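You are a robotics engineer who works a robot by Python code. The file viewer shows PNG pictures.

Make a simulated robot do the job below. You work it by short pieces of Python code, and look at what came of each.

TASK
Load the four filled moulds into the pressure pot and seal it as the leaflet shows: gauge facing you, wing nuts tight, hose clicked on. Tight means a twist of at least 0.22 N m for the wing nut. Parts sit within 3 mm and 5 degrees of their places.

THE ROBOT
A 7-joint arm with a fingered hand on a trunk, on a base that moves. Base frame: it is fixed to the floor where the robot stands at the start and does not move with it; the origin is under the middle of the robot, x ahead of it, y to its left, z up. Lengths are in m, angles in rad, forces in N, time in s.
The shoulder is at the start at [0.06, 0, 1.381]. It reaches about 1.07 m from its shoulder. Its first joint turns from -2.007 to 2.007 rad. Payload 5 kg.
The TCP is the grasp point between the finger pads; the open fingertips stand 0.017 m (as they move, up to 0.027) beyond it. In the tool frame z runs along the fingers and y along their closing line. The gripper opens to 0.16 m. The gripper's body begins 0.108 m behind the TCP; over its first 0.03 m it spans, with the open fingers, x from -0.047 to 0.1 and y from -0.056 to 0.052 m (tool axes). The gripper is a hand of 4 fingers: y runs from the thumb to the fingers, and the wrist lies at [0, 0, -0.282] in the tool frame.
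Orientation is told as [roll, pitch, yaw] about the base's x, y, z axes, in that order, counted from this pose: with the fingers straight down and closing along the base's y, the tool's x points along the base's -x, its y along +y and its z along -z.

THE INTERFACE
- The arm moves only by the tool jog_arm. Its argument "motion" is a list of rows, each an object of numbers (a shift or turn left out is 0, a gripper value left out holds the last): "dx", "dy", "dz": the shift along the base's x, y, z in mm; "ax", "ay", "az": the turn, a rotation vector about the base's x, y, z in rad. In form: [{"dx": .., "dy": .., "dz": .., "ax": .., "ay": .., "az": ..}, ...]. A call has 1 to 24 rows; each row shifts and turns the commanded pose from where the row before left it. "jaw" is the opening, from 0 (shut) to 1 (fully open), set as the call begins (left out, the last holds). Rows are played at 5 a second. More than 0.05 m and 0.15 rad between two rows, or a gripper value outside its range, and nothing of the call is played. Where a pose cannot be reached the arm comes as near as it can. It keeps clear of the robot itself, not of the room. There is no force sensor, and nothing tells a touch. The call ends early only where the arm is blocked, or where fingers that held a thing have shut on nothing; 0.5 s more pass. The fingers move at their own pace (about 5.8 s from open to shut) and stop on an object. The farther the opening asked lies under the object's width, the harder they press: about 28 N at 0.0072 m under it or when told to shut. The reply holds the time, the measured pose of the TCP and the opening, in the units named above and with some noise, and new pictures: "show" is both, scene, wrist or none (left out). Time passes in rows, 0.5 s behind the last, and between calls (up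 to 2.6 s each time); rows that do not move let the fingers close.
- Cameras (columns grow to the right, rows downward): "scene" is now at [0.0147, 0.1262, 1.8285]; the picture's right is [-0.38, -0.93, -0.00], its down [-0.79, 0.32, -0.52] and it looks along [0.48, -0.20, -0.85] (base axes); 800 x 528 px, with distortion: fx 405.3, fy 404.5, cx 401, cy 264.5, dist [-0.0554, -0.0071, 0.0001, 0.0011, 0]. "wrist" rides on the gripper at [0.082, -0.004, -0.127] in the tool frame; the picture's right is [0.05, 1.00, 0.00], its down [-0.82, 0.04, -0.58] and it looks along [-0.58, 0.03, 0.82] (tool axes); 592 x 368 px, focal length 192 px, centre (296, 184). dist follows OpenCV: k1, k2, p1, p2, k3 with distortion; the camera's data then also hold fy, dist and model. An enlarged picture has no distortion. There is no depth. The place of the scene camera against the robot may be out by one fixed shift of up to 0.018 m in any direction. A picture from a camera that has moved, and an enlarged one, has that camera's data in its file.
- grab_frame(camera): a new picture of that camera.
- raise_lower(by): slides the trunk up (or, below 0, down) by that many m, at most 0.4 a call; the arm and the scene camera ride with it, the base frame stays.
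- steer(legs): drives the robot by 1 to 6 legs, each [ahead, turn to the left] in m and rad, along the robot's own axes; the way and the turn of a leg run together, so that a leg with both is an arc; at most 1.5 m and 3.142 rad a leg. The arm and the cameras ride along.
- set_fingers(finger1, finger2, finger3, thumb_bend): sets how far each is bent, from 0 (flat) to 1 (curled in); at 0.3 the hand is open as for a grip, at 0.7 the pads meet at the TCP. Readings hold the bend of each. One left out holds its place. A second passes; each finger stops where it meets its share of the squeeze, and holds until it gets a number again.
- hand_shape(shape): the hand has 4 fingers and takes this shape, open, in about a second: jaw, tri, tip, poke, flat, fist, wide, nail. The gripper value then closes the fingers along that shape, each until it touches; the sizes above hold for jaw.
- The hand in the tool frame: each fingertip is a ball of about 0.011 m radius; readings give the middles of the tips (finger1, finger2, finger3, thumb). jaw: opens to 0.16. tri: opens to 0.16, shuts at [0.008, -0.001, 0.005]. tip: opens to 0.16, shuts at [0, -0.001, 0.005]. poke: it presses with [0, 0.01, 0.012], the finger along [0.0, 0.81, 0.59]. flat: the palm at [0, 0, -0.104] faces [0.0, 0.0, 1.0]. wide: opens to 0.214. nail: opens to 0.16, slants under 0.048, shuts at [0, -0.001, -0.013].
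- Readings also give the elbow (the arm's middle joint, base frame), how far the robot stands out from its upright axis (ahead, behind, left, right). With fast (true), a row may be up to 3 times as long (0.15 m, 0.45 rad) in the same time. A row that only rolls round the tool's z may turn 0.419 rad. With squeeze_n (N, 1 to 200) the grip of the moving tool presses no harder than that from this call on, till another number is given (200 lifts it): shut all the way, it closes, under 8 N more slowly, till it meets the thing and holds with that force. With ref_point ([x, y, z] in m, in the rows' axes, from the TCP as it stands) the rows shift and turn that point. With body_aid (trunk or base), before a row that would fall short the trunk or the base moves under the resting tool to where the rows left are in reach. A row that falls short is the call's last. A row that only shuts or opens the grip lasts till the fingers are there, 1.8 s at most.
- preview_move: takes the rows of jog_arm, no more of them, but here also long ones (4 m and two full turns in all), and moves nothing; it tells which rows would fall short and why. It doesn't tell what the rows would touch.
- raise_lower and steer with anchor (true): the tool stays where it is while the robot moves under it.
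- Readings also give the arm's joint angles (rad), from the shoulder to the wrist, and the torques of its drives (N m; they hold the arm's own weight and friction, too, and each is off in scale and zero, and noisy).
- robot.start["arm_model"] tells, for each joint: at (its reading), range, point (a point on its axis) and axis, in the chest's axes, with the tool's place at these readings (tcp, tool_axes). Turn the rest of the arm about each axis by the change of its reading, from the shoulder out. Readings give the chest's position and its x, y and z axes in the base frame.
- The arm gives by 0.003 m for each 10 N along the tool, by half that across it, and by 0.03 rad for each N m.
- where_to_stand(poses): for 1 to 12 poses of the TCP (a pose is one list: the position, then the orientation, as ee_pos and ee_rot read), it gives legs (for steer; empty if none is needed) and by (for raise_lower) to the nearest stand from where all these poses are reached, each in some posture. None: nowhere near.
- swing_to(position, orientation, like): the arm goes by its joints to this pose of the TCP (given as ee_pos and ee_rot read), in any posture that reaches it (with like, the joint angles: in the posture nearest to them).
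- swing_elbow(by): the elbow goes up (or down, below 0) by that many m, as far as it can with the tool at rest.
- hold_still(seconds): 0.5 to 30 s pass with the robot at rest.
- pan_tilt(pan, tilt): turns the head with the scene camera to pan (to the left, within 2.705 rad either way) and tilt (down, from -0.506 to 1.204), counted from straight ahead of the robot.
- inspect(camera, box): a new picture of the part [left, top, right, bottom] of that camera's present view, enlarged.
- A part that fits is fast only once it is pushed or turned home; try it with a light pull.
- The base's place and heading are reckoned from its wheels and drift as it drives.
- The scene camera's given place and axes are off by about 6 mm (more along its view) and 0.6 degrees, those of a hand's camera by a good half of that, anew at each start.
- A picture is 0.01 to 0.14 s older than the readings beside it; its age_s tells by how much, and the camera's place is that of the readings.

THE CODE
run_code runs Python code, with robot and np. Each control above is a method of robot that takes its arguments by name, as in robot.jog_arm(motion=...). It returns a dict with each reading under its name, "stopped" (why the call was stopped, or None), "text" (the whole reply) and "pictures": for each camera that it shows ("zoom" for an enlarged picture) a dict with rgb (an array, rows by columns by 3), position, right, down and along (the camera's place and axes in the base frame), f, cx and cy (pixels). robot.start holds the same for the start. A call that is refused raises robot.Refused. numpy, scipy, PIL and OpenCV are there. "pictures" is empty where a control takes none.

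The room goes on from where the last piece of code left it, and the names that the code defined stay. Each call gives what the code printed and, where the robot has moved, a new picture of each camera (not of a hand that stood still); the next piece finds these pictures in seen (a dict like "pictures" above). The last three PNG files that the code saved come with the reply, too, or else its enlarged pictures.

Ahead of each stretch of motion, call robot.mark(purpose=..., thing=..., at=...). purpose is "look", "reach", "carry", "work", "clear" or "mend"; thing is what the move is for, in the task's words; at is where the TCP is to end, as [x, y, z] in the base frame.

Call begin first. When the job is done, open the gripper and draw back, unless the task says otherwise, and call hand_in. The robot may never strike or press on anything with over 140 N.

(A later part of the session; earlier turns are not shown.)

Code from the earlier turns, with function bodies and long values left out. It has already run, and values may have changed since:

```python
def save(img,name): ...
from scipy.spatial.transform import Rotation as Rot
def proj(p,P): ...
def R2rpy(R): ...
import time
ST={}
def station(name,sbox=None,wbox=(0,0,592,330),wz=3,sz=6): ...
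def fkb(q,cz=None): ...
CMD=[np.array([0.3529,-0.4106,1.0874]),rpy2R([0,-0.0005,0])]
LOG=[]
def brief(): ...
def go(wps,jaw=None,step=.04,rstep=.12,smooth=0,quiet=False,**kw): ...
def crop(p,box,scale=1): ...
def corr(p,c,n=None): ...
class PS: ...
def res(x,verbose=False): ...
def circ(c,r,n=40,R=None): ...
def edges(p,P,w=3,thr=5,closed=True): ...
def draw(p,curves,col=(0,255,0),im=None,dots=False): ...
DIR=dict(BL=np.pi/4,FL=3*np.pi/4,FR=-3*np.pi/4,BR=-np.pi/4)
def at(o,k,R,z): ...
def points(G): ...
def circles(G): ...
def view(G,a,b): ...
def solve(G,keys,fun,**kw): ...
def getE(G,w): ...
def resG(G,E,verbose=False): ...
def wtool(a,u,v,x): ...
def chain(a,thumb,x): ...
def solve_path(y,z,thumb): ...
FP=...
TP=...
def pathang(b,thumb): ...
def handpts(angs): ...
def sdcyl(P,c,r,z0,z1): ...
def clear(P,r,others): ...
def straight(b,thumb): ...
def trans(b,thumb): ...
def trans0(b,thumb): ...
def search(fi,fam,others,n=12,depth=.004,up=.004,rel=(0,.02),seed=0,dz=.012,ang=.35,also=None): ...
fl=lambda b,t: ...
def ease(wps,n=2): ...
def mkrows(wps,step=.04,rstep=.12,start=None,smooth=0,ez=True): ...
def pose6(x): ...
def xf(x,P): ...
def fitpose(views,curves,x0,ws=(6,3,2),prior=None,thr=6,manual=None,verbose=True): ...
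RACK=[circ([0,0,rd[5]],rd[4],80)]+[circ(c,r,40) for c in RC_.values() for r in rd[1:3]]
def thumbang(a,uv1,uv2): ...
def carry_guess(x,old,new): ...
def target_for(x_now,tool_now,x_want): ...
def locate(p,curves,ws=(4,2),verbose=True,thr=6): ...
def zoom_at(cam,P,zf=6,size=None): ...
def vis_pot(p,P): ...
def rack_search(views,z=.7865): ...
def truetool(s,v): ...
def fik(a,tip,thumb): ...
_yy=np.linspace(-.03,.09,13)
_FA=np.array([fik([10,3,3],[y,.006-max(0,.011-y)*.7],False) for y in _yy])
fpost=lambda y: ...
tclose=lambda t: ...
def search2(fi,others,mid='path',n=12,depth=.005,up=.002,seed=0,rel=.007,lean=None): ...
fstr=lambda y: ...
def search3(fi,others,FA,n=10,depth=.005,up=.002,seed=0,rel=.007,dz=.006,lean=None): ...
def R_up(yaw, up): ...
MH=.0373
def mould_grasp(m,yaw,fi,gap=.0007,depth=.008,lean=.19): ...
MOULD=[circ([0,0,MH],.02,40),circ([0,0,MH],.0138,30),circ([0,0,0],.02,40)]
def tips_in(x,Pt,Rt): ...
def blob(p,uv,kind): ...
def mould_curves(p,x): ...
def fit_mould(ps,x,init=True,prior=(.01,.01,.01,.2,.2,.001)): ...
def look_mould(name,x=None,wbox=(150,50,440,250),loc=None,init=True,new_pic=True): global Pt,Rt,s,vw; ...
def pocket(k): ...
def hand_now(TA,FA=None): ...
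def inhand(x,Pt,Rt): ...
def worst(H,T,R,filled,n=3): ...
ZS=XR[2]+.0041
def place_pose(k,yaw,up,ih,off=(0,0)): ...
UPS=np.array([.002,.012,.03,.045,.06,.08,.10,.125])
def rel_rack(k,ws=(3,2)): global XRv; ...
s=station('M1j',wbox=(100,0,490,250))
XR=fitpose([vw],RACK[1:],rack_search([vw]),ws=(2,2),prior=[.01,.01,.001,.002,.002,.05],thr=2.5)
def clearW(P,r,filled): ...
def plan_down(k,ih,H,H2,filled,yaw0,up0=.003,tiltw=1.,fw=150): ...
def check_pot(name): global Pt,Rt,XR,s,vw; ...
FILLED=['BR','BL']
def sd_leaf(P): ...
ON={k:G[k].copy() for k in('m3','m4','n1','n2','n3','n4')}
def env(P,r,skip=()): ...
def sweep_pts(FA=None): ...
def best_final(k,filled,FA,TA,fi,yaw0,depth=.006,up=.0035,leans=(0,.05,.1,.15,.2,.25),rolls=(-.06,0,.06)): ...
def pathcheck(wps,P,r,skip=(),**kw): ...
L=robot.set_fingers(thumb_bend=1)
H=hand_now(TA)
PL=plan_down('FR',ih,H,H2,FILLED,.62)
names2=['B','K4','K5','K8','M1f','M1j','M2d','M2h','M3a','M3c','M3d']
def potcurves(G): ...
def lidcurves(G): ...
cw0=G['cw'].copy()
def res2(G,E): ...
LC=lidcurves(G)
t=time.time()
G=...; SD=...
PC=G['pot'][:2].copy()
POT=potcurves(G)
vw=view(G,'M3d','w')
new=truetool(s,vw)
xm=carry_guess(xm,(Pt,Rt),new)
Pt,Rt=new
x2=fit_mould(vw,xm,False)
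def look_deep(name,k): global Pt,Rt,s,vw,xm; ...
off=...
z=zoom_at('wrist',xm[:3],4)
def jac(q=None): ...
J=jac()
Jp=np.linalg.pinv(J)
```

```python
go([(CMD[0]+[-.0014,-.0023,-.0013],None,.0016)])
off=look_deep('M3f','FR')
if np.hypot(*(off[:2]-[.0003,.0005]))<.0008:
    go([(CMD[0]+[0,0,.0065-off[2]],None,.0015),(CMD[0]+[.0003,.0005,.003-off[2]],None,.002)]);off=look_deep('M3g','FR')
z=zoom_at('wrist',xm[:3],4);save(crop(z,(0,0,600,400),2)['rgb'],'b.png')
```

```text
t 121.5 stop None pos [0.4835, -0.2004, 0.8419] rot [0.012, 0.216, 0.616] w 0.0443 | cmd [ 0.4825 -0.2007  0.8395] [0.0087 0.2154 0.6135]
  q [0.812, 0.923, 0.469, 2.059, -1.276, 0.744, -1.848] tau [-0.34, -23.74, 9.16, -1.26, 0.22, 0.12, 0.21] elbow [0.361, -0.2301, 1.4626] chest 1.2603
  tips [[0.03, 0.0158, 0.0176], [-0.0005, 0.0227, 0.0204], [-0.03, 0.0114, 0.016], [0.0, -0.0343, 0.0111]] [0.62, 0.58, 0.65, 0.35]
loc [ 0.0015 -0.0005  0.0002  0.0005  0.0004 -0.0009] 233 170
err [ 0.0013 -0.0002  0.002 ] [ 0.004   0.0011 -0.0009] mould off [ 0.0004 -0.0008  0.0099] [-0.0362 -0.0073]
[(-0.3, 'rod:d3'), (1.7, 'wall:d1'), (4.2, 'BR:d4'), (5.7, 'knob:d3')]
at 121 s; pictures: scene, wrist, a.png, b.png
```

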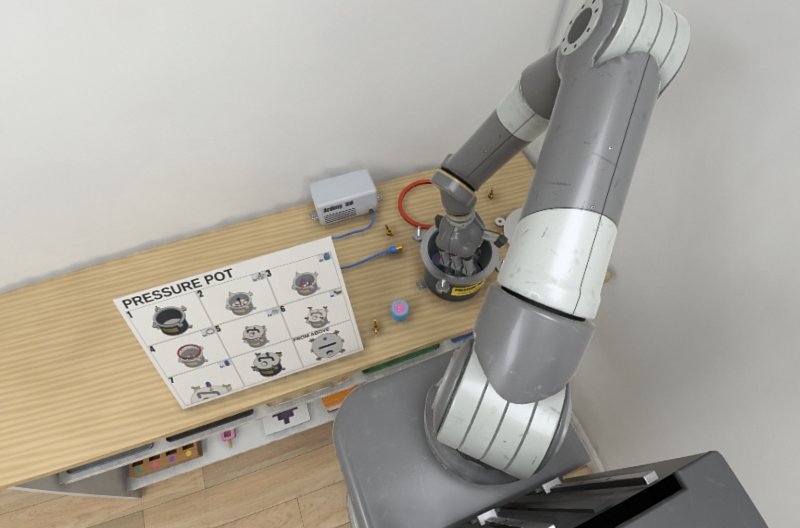

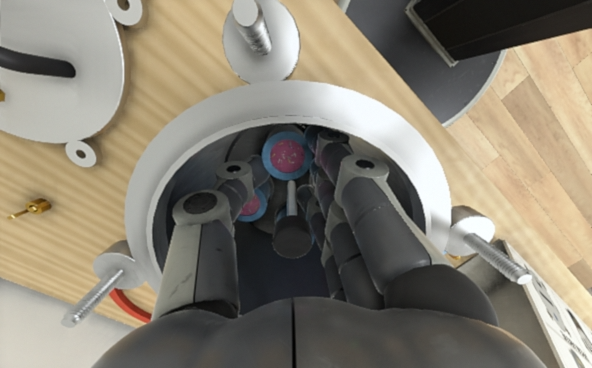

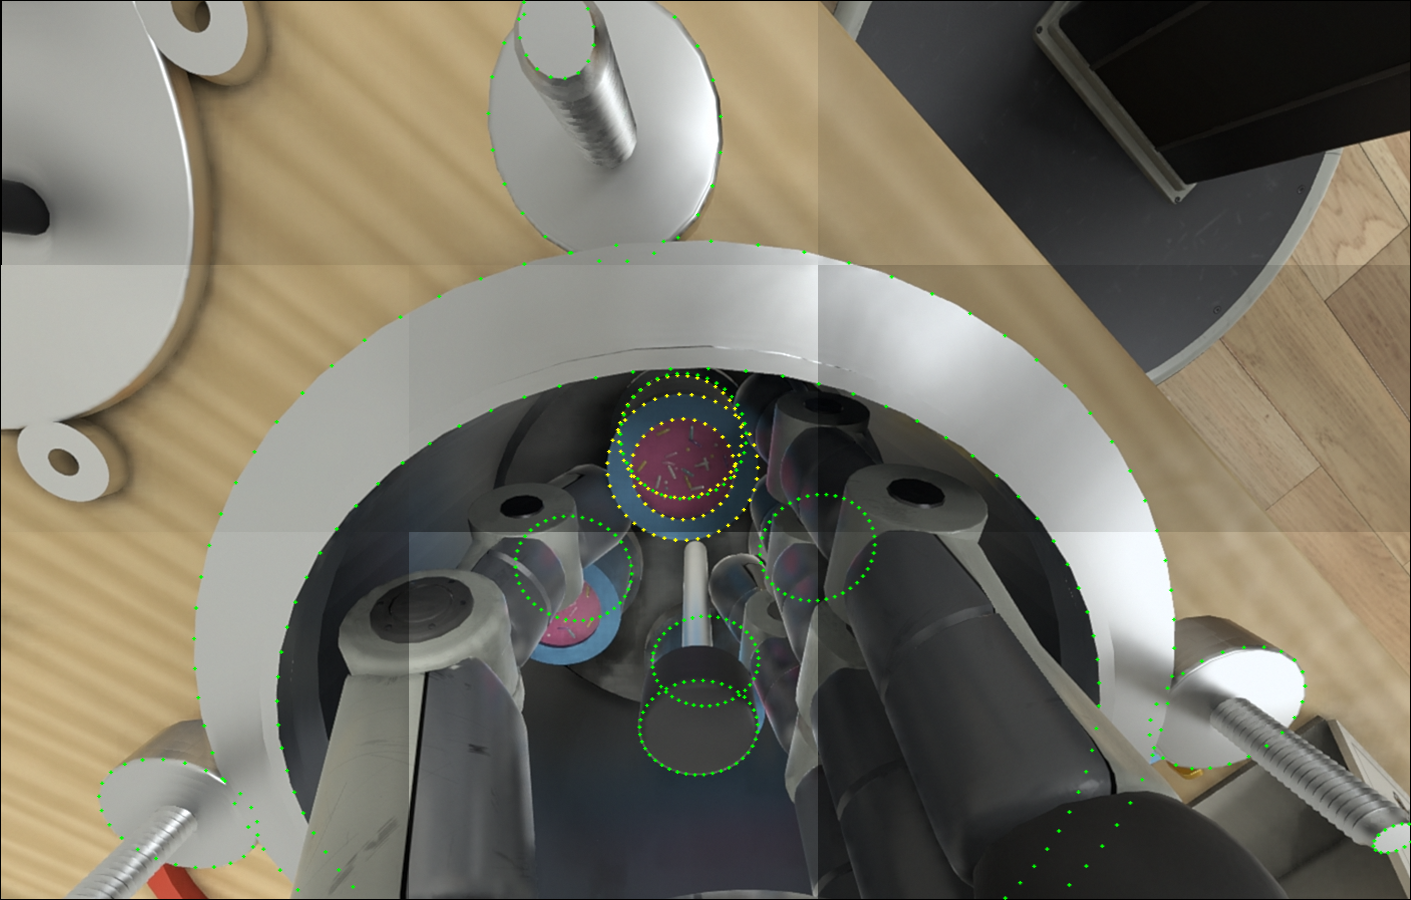

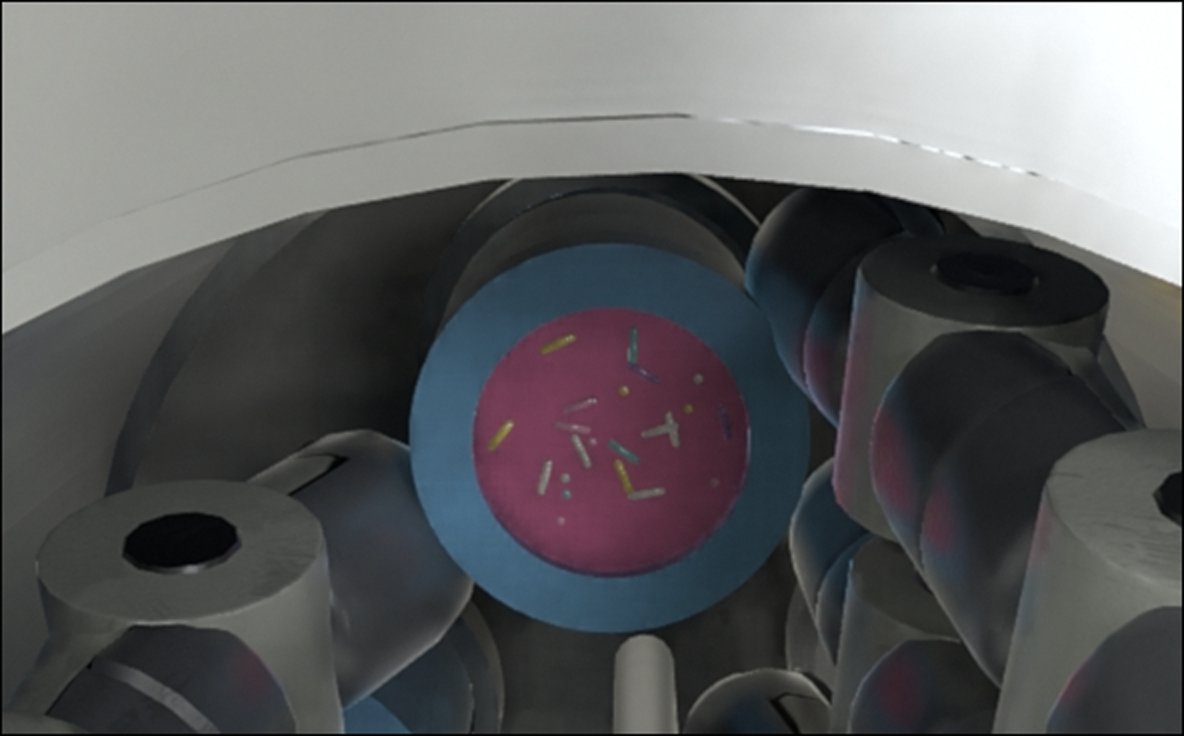

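```python
off=look_deep('m3g','FR')
```

```text
loc [ 0.0015 -0.0005  0.0002  0.0005  0.0004 -0.0009] 231 172
err [ 0.0013 -0.0002  0.002 ] [ 0.004   0.0012 -0.0009] mould off [ 0.0004 -0.0008  0.0099] [-0.0362 -0.0073]
[(-0.3, 'rod:d3'), (1.7, 'wall:d1'), (4.2, 'BR:d4'), (5.7, 'knob:d3')]
at 121 s; pictures: a.png
```

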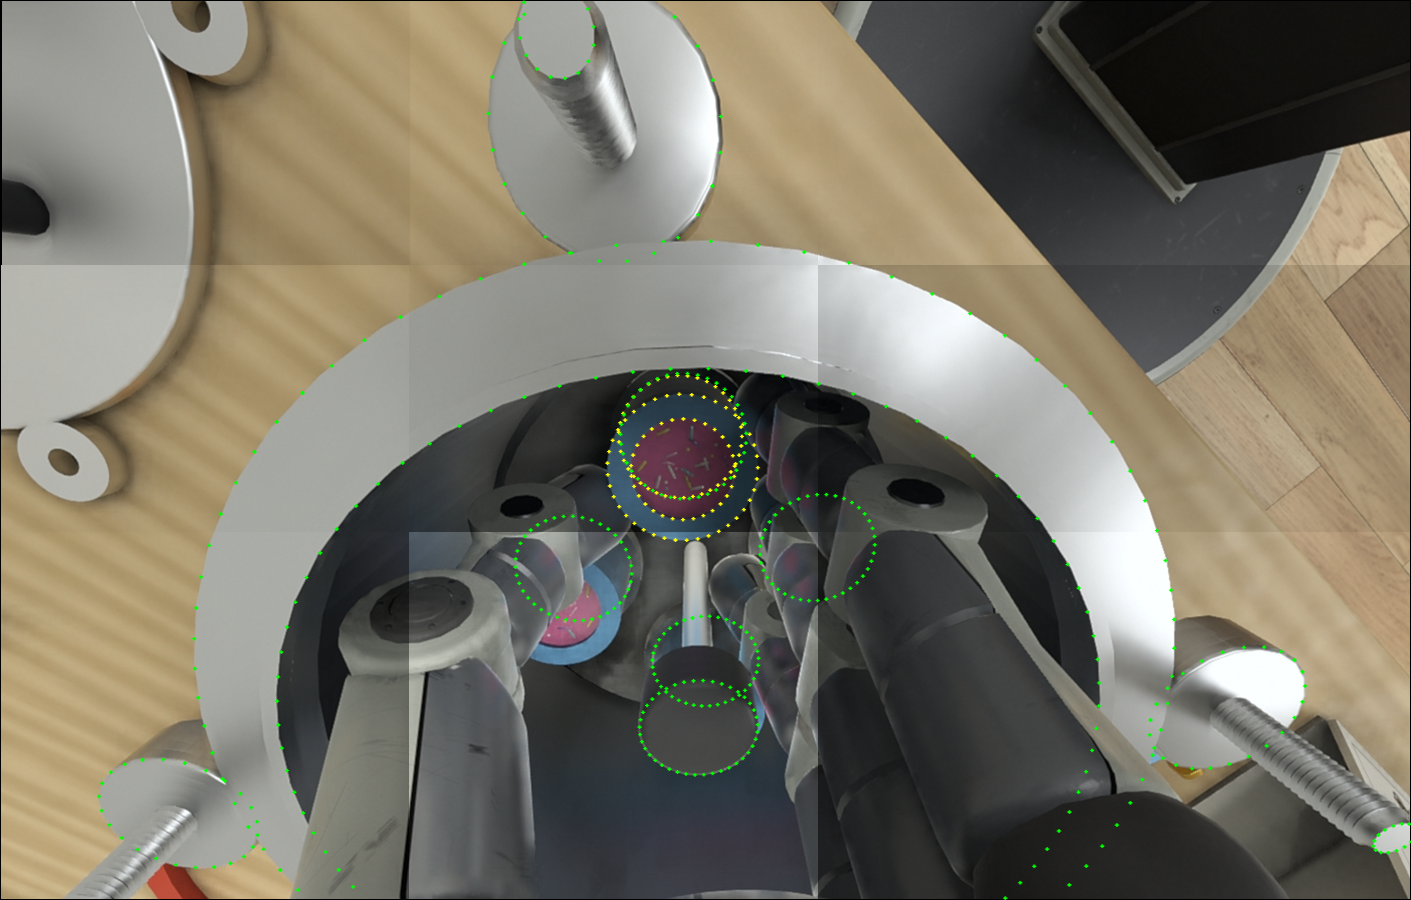

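```python
T=CMD[0]+[-.0003,.0011,-.0055]
robot.mark(purpose='carry',thing='mould',at=T.tolist())
go([(CMD[0]+[-.0003,.0009,-.001],None),(T,None)],step=.0025)
off=look_deep('m3h','FR')
xm2=fit_mould(vw,xm,False);print(xm2[:3]-[*pocket('FR'),ZS],xm2[3:5])
```

```text
t 122.4 stop None pos [0.482, -0.1999, 0.8335] rot [0.012, 0.217, 0.616] w 0.0443 | cmd [ 0.4822 -0.1996  0.834 ] [0.0087 0.2154 0.6135]
  q [0.803, 0.934, 0.459, 2.058, -1.286, 0.733, -1.833] tau [-0.15, -24.25, 9.18, -1.35, 0.39, 0.31, 0.31] elbow [0.3639, -0.226, 1.4631] chest 1.2603
  tips [[0.03, 0.0158, 0.0176], [-0.0005, 0.0227, 0.0204], [-0.03, 0.0114, 0.016], [0.0, -0.0343, 0.0111]] [0.62, 0.58, 0.65, 0.35]
loc [-0.0002 -0.0005  0.0021  0.0018 -0.0005 -0.0019] 206 142
err [-0.0001 -0.0007  0.0012] [0.0035 0.0018 0.0004] mould off [-0.0013 -0.0003  0.0036] [-0.0367 -0.0067]
[(0.3, 'wall:d1'), (1.3, 'rod:d3'), (2.7, 'FL:d3'), (2.8, 'BR:d4')]
fit [ 0.4738 -0.2177  0.7946 -0.0327 -0.0124 -1.0372] n 102 inl 73 sd [0.0001 0.0001 0.0002 0.0033 0.0028 0.001 ]
[-0.0011 -0.0002  0.0039] [-0.0327 -0.0124]
at 122 s; pictures: scene, wrist, a.png
```

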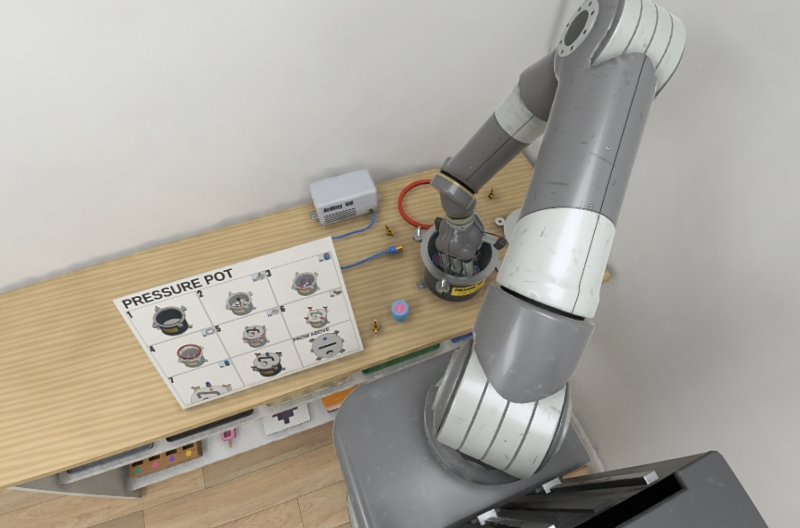

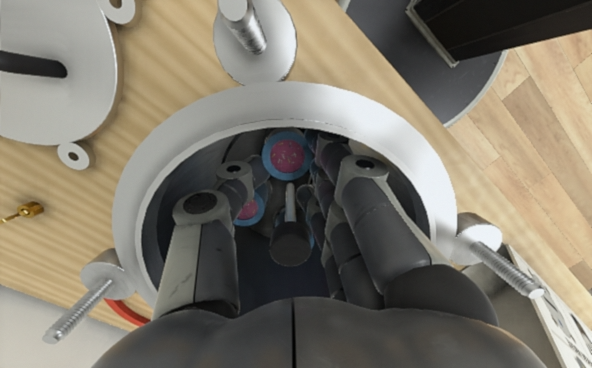

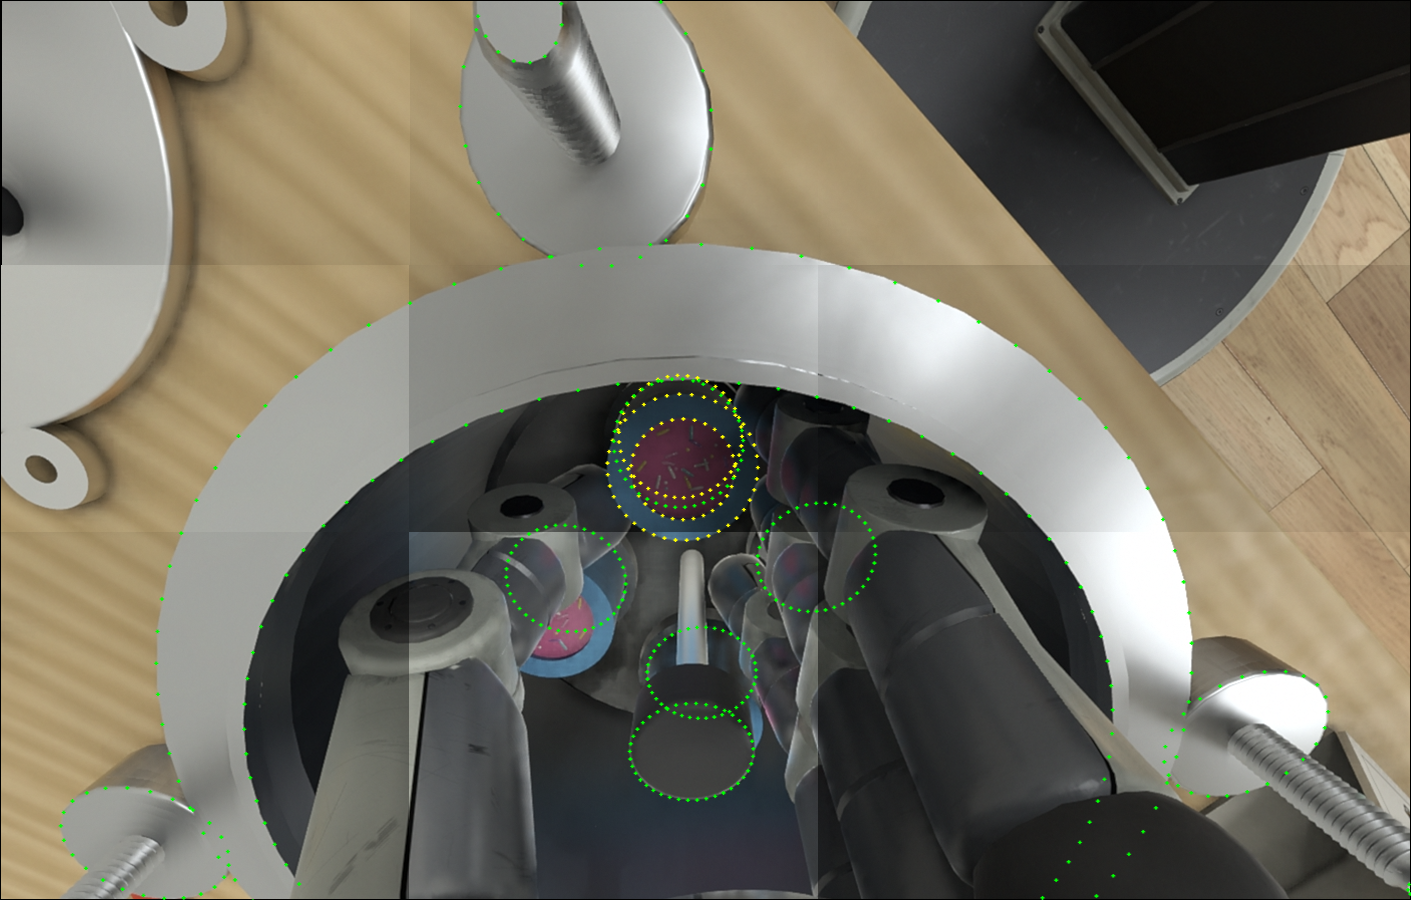

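```python
robot.mark(purpose='clear',thing='mould',at=PL[-1][0].tolist())
def tipd(fi=0): t=np.array(L['fingertips']);return np.linalg.norm(t[fi]-t[3])
print(tipd())
L=robot.set_fingers(thumb_bend=.48);brief();print(tipd())
```

```text
0.058755935870344195
t 123.3 stop None pos [0.4817, -0.1997, 0.8337] rot [0.012, 0.216, 0.616] w 0.0453 | cmd [ 0.4822 -0.1996  0.834 ] [0.0087 0.2154 0.6135]
  q [0.803, 0.934, 0.459, 2.059, -1.286, 0.731, -1.833] tau [-0.36, -23.83, 9.13, -2.05, 0.44, 0.23, 0.24] elbow [0.3624, -0.2285, 1.4635] chest 1.2603
  tips [[0.0295, 0.0143, 0.0173], [-0.0005, 0.0227, 0.0204], [-0.03, 0.0114, 0.016], [0.0006, -0.0377, 0.0121]] [0.63, 0.58, 0.65, 0.35]
0.05971808771218314
at 123 s; pictures: scene, wrist
```

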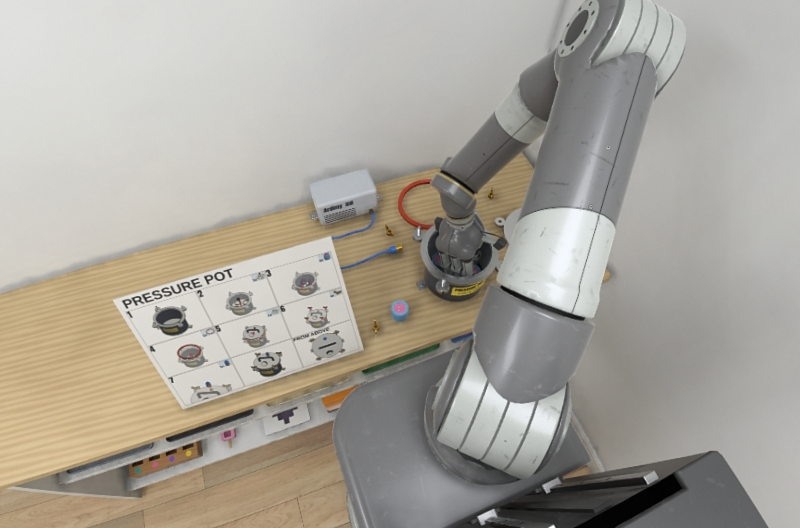

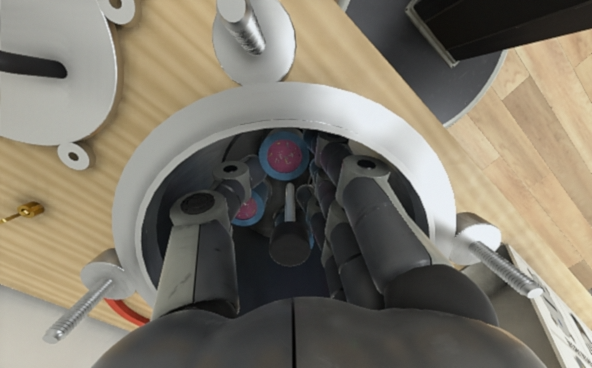

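```python
L=robot.set_fingers(thumb_bend=.46);brief();print(tipd())
off=look_deep('m3i','FR')
xm2=fit_mould(vw,[*pocket('FR'),ZS,0,0,0],False);print(xm2[:3]-[*pocket('FR'),ZS],xm2[3:5])
save(draw(vw,[xf(XR,c) for c in RACK[1::2]+[circ([0,0,.102],.0127)]]+POT,dots=True,im=draw(vw,[xf(xm2,c) for c in MOULD],(255,255,0),dots=True)),'a.png')
```

```text
t 124.2 stop None pos [0.4818, -0.1998, 0.8338] rot [0.012, 0.216, 0.616] w 0.0471 | cmd [ 0.4822 -0.1996  0.834 ] [0.0087 0.2154 0.6135]
  q [0.803, 0.934, 0.459, 2.059, -1.286, 0.731, -1.833] tau [-0.17, -23.68, 9.56, -1.35, 0.43, 0.21, 0.28] elbow [0.3624, -0.2285, 1.4635] chest 1.2603
  tips [[0.0301, 0.0124, 0.0164], [-0.0005, 0.0227, 0.0204], [-0.03, 0.0114, 0.016], [-0.0002, -0.0397, 0.0125]] [0.64, 0.58, 0.65, 0.35]
0.060396274719555346
loc [-0.0002 -0.0005  0.002   0.0018 -0.0004 -0.0019] 206 142
err [-0.0004 -0.0005  0.0015] [ 0.0037  0.0013 -0.0005] mould off [-0.0016 -0.0001  0.004 ] [-0.0365 -0.0071]
[(0.1, 'wall:d1'), (1.6, 'rod:d3'), (2.9, 'FL:d3'), (3.1, 'BR:d4')]
fit [ 0.4772 -0.2192  0.7925  0.011  -0.0392 -0.    ] n 110 inl 71 sd [0.0001 0.0001 0.0002 0.0027 0.0034 0.001 ]
[ 0.0023 -0.0017  0.0018] [ 0.011  -0.0392]
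at 124 s; pictures: scene, wrist, a.png
```

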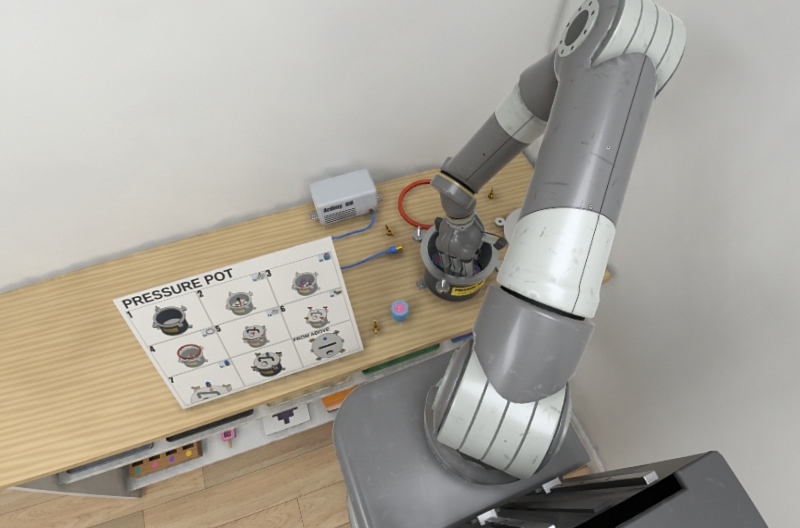

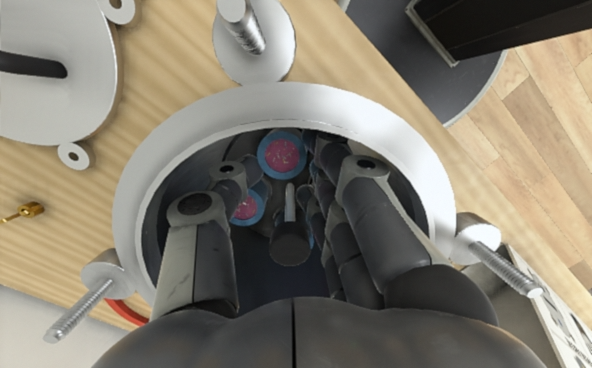

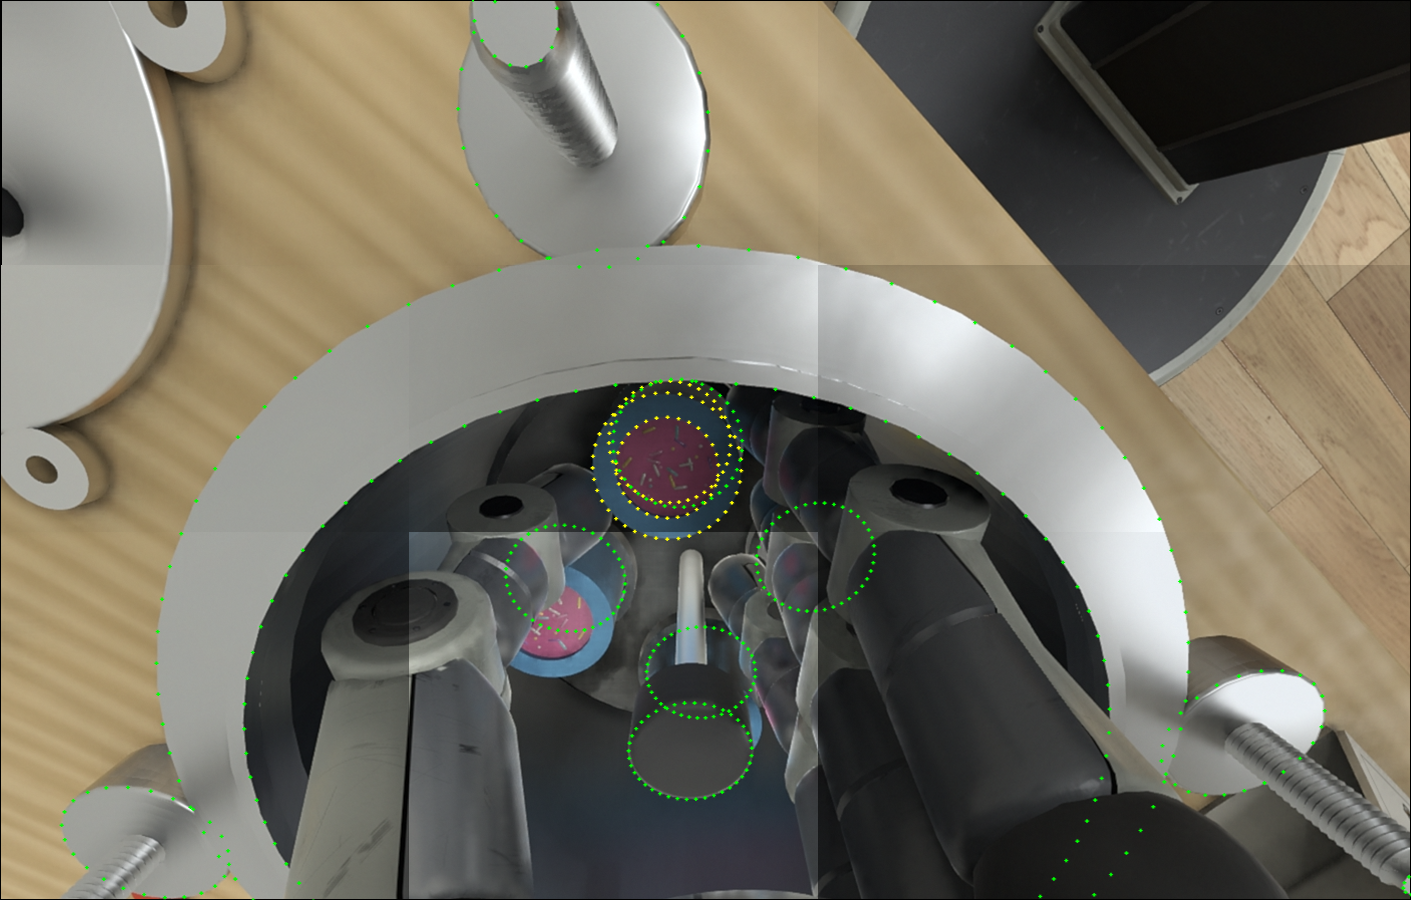

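```python
L=robot.set_fingers(thumb_bend=.46);brief();print(tipd())
off=look_deep('m3j','FR')
xm2=fit_mould(vw,[*pocket('FR'),ZS,0,0,0],False);print(xm2[:3]-[*pocket('FR'),ZS],xm2[3:5], xf(xm2,[0,0,MH])-[*pocket('FR'),ZS+MH])
save(draw(vw,[xf(XR,c) for c in RACK[1::2]+[circ([0,0,.102],.0127)]]+POT,dots=True,im=draw(vw,[xf(xm2,c) for c in MOULD],(255,255,0),dots=True)),'a.png')
```

```text
t 125.6 stop None pos [0.4817, -0.1997, 0.8339] rot [0.012, 0.216, 0.616] w 0.0513 | cmd [ 0.4822 -0.1996  0.834 ] [0.0087 0.2154 0.6135]
  q [0.803, 0.934, 0.459, 2.059, -1.286, 0.731, -1.833] tau [0.06, -23.72, 9.1, -1.85, 0.29, 0.25, 0.22] elbow [0.366, -0.2267, 1.4654] chest 1.2603
  tips [[0.0301, 0.0124, 0.0164], [-0.0005, 0.0227, 0.0204], [-0.03, 0.0114, 0.016], [-0.0003, -0.0447, 0.0109]] [0.64, 0.58, 0.65, 0.35]
0.06492164508082031
loc [-0.0002 -0.0005  0.0021  0.0019 -0.0003 -0.0019] 209 143
err [-0.0004 -0.0005  0.0016] [ 0.0036  0.0014 -0.0007] mould off [-0.0016 -0.0001  0.0041] [-0.0366 -0.007 ]
[(0.0, 'wall:d1'), (1.6, 'rod:d3'), (3.0, 'FL:d3'), (3.1, 'BR:d4')]
fit [ 0.4772 -0.2192  0.7922  0.0091 -0.0331 -0.0001] n 114 inl 68 sd [0.0001 0.0001 0.0003 0.0032 0.0034 0.001 ]
[ 0.0023 -0.0017  0.0016] [ 0.0091 -0.0331] [ 0.001  -0.002   0.0015]
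at 126 s; pictures: scene, wrist, a.png
```

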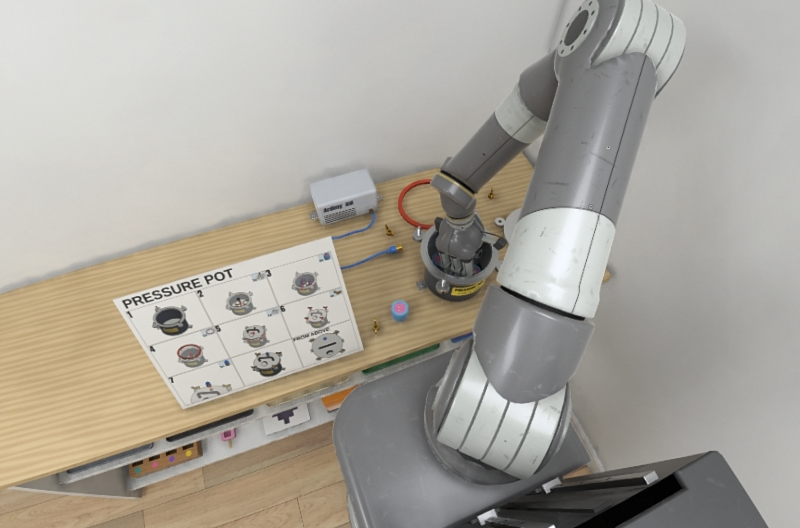

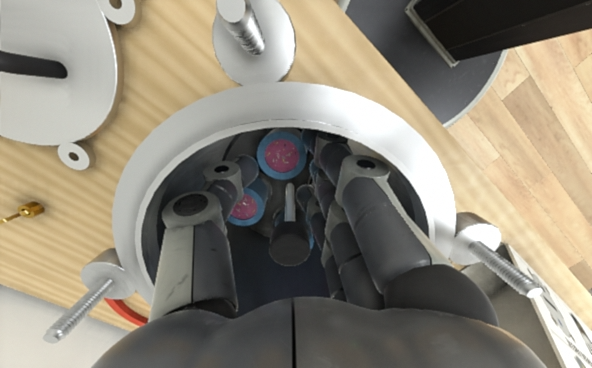

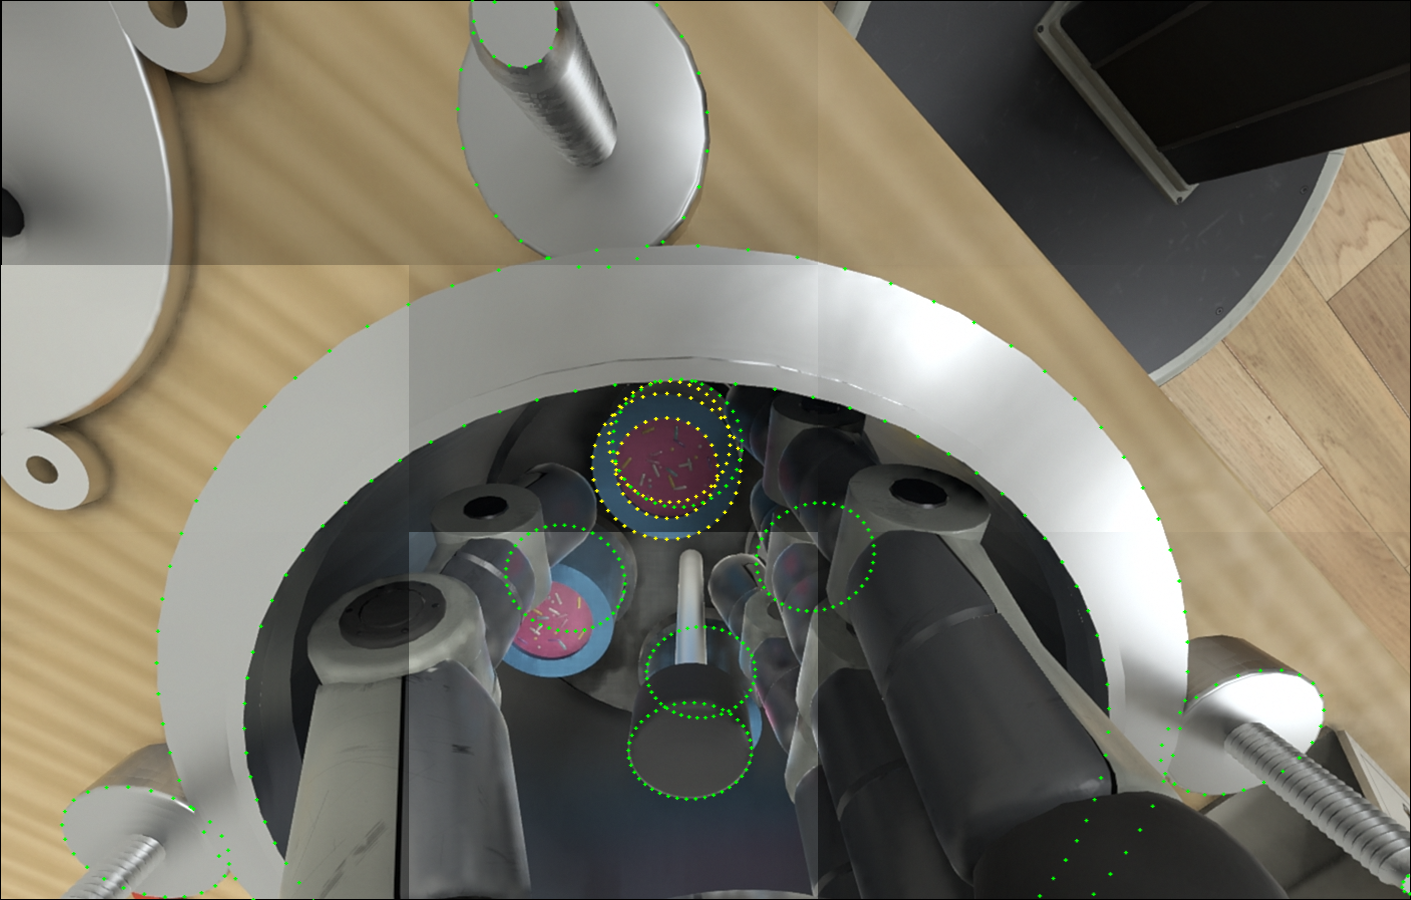

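```python
go([(CMD[0]+[.0005,.0012,.013],None)],step=.004)
off=look_deep('m3k','FR')
xm2=fit_mould(vw,[*pocket('FR'),ZS,0,0,0],False);print(xm2[:3]-[*pocket('FR'),ZS],xm2[3:5], xf(xm2,[0,0,MH])-[*pocket('FR'),ZS+MH])
save(draw(vw,[xf(XR,c) for c in RACK[1::2]+[circ([0,0,.102],.0127)]]+POT,dots=True,im=draw(vw,[xf(xm2,c) for c in MOULD],(255,255,0),dots=True)),'a.png')
```

```text
t 126.9 stop None pos [0.4835, -0.1998, 0.8462] rot [0.012, 0.216, 0.616] w 0.0562 | cmd [ 0.4827 -0.1984  0.847 ] [0.0087 0.2154 0.6135]
  q [0.813, 0.909, 0.475, 2.066, -1.265, 0.749, -1.859] tau [-0.64, -24.11, 9.25, -2.35, 0.08, 0.16, 0.23] elbow [0.3576, -0.2251, 1.4706] chest 1.2603
  tips [[0.0301, 0.0124, 0.0164], [-0.0005, 0.0227, 0.0204], [-0.03, 0.0114, 0.016], [0.0003, -0.0508, 0.0098]] [0.64, 0.58, 0.65, 0.35]
loc [-0.0006 -0.      0.0002  0.0025  0.0002 -0.0004] 245 184
err [ 0.     -0.0015 -0.0002] [ 0.0033  0.0016 -0.0005] mould off [-0.0007  0.0001  0.0152] [-0.0369 -0.0069]
[(1.0, 'wall:d1'), (1.2, 'rod:d3'), (5.2, 'knob:d3'), (7.3, 'BR:d4')]
fit [ 0.4745 -0.2177  0.7916  0.012  -0.0048  0.    ] n 109 inl 92 sd [0.0001 0.0001 0.0002 0.0036 0.0029 0.001 ]
[-0.0005 -0.0001  0.001 ] [ 0.012  -0.0048] [-0.0006 -0.0006  0.001 ]
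at 127 s; pictures: scene, wrist, a.png
```

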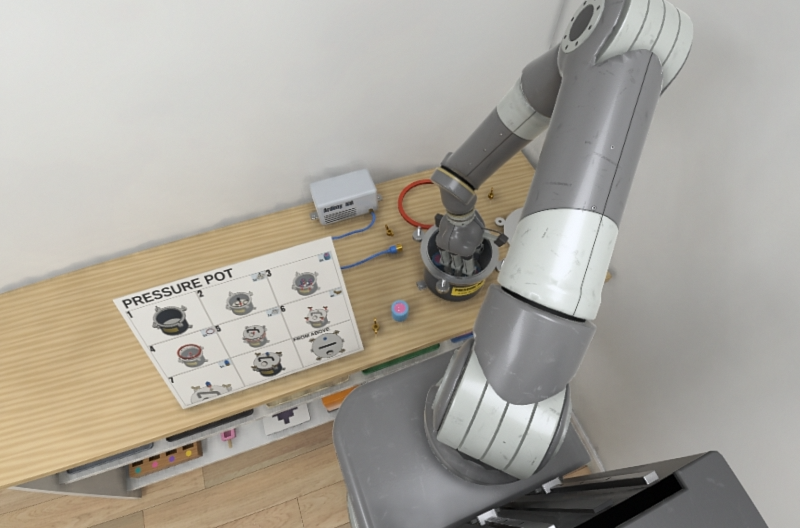

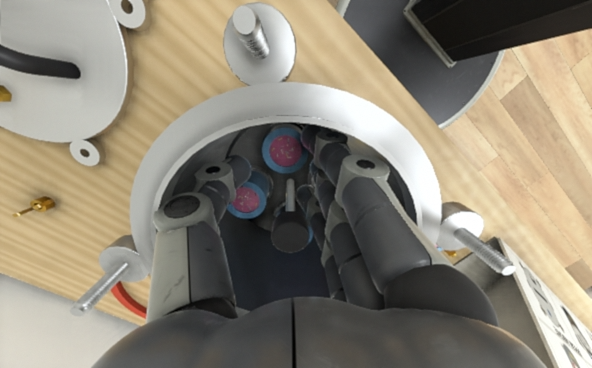

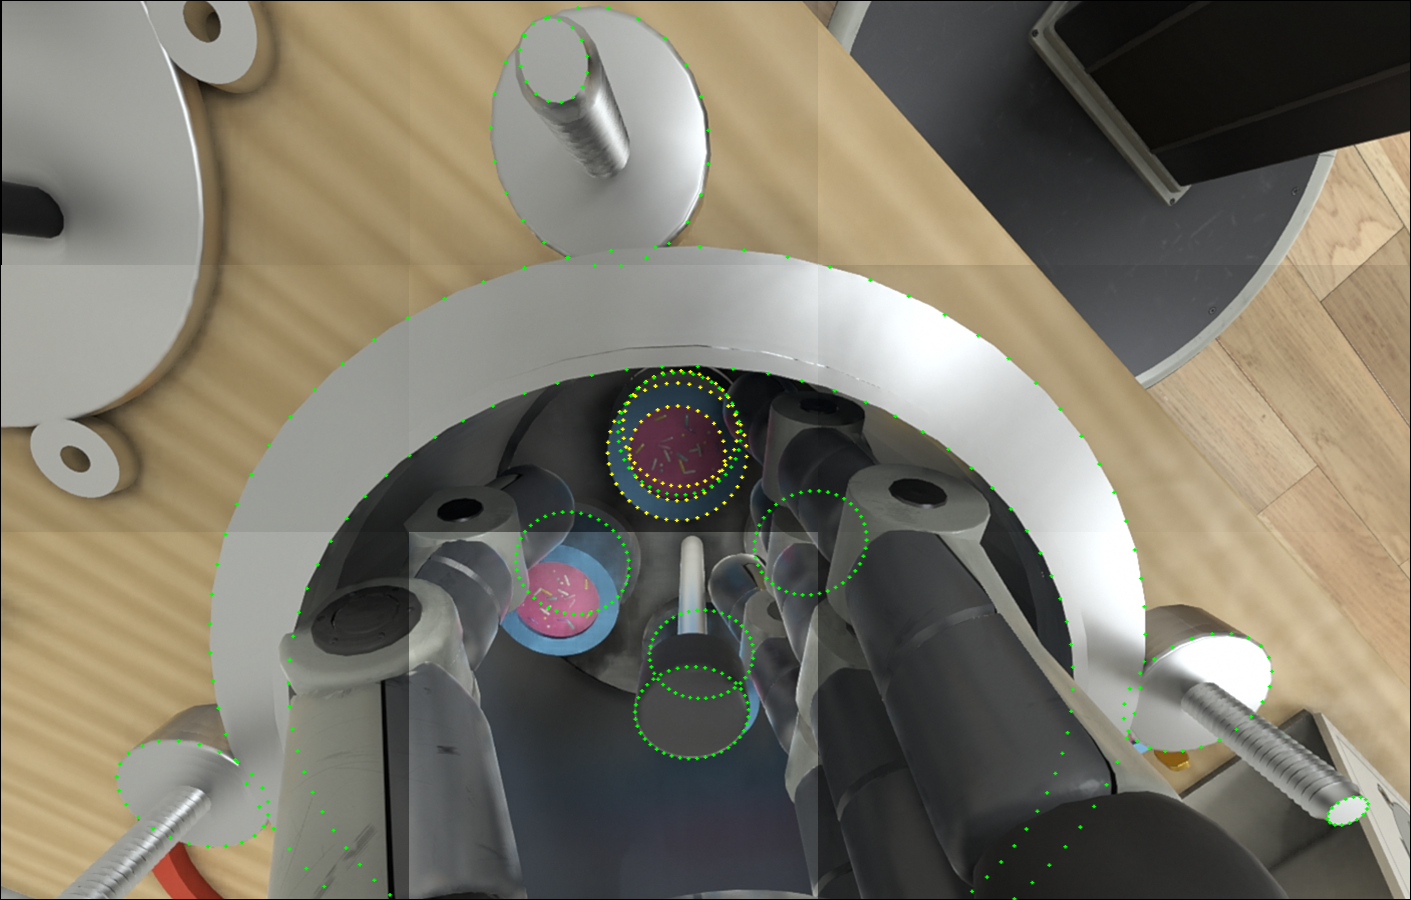

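```python
FILLED.append('FR');ON.pop('m3',None);print(ON)
TA2=thumbang('m3k',(366,620),(460,510))
Hx=hand_now(TA2);print(worst(Hx,Pt,Rt,FILLED,5))
for p in PL[2:]: print(p[0],R2rpy(p[1]),worst(Hx,p[0],p[1],FILLED,4),worst(hand_now(TA2+[-4,0,0]),p[0],p[1],FILLED,1))
print(TP,FP)
print(_yy[[0,-1]],_FA[[0,-1]],UPS)
```

```text
{'m4': array([ 0.4554, -0.0168]), 'n1': array([ 0.7079, -0.4031]), 'n2': array([ 0.6926, -0.0793]), 'n3': array([0.4427, 0.0504]), 'n4': array([0.671 , 0.2806])}
m3k [-0.064  -0.0521] [-0.0624 -0.009 ] [-0.0508, 0.0098] [0.0545 0.0431 0.0221] -28.2 [30.4 29.3]
[(-0.6, 'wall:d4'), (0.4, 'FR:d1'), (1.2, 'rod:d3'), (2.1, 'wall:d1'), (4.2, 'FR:d2')]
[ 0.4859 -0.1948  0.8609] [0.0235 0.2558 0.6565] [(4.0, 'wall:d4'), (4.9, 'rod:d3'), (6.2, 'wall:d1'), (7.0, 'knob:d3')] [(-1.3, 'wall:d4')]
[ 0.4856 -0.1922  0.8758] [0.0334 0.2645 0.691 ] [(6.1, 'knob:d3'), (6.6, 'wall:d1'), (7.4, 'wall:d4'), (8.2, 'rod:d3')] [(1.8, 'wall:d4')]
[ 0.4843 -0.1907  0.891 ] [0.041  0.2592 0.7217] [(4.0, 'knob:d3'), (5.8, 'wall:d1'), (10.2, 'wall:d4'), (11.0, 'rod:d3')] [(4.0, 'knob:d3')]
[ 0.4835 -0.1901  0.9112] [0.0487 0.2528 0.7384] [(3.7, 'knob:d3'), (5.3, 'wall:d1'), (12.4, 'rod:d3'), (14.6, 'wall:d4')] [(3.7, 'knob:d3')]
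[ 0.482  -0.1912  0.9315] [0.0485 0.2354 0.7384] [(12.6, 'wall:d1'), (13.4, 'knob:d3'), (20.3, 'wall:d2'), (20.8, 'rod:d3')] [(12.6, 'wall:d1')]
[ 0.4818 -0.1914  0.9566] [0.0482 0.2281 0.7383] [(34.7, 'wall:d1'), (35.1, 'wall:d2'), (36.2, 'knob:d3'), (41.1, 'wall:d4')] [(34.7, 'wall:d1')]
[[  0.3    -34.7      9.6     13.7   ]
 [  0.4    -43.5     44.7      7.4   ]
 [  0.45   -41.6454  52.652    0.    ]
 [  0.475  -40.2243  54.8789   0.    ]
 [  0.5    -38.4628  56.563    0.    ]
 [  0.525  -36.389   57.738    0.    ]
 [  0.55   -34.025   58.4243   0.    ]
 [  0.575  -31.3887  58.6329   0.    ]
 [  0.6    -28.4943  58.3673   0.    ]
 [  0.625  -25.3523  57.6231   0.    ]
 [  0.65   -21.9689  56.3883   0.    ]
 [  0.675  -18.3444  54.6411   0.    ]
 [  0.7    -14.4713  52.346    0.    ]
 [  0.8     -8.      60.      10.    ]] [[  0.3    -34.4     14.4      9.    ]
 [  0.4    -37.3     31.4     22.    ]
 [  0.45   -36.4048  36.7978  25.0225]
 [  0.475  -34.9188  38.3019  26.0453]
 [  0.5    -33.1507  39.4294  26.812 ]
 [  0.525  -31.1254  40.2027  27.3379]
 [  0.55   -28.8622  40.6356  27.6322]
 [  0.575  -26.3762  40.7351  27.6998]
 [  0.6    -23.6784  40.5027  27.5419]
 [  0.625  -20.7763  39.9349  27.1557]
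 [  0.65   -17.6727  39.022   26.5349]
 [  0.675  -14.3648  37.7471  25.668 ]
 [  0.7    -10.842   36.0832  24.5366]
 [  0.8     -5.      49.      36.    ]
 [  1.      10.      72.      55.    ]]
[-0.03  0.09] [[  7.993   45.2913  36.6113]
 [-34.5227  10.7691  17.7667]] [0.002 0.012 0.03  0.045 0.06  0.08  0.1   0.125]
at 127 s; pictures: none, as the robot has not moved
```

```python
err=np.array([0,-.0015,0])
go([(p[0]-err,p[1]) for p in PL[2:]],step=.016)
check_pot('m3z')
```

```text
t 129.6 stop None pos [0.482, -0.1911, 0.9579] rot [0.05, 0.23, 0.735] w 0.0572 | cmd [ 0.4818 -0.1899  0.9566] [0.0482 0.2281 0.7383]
  q [0.925, 0.675, 0.653, 2.128, -1.087, 0.951, -2.213] tau [0.37, -20.17, 10.22, -4.16, 0.44, 0.3, 0.21] elbow [0.3004, -0.1937, 1.542] chest 1.2599
  tips [[0.0301, 0.0124, 0.0164], [-0.0005, 0.0227, 0.0204], [-0.03, 0.0114, 0.016], [-0.0004, -0.0534, 0.0088]] [0.64, 0.58, 0.65, 0.35]
loc [-0.001  -0.0004  0.0005  0.0002  0.0001 -0.    ] 122 112
fit [ 0.5071 -0.1882  0.7869 -0.0003 -0.0025 -0.048 ] n 220 inl 129 sd [0.0001 0.0001 0.0003 0.001  0.0011 0.001 ]
rack [-0.0006  0.0002]
BR [-0.0007 -0.0002  0.002 ]
BL [ 0.0002 -0.0005  0.0022]
FR [-0.0004 -0.0006  0.002 ]
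at 130 s; pictures: scene, wrist, a.png
```

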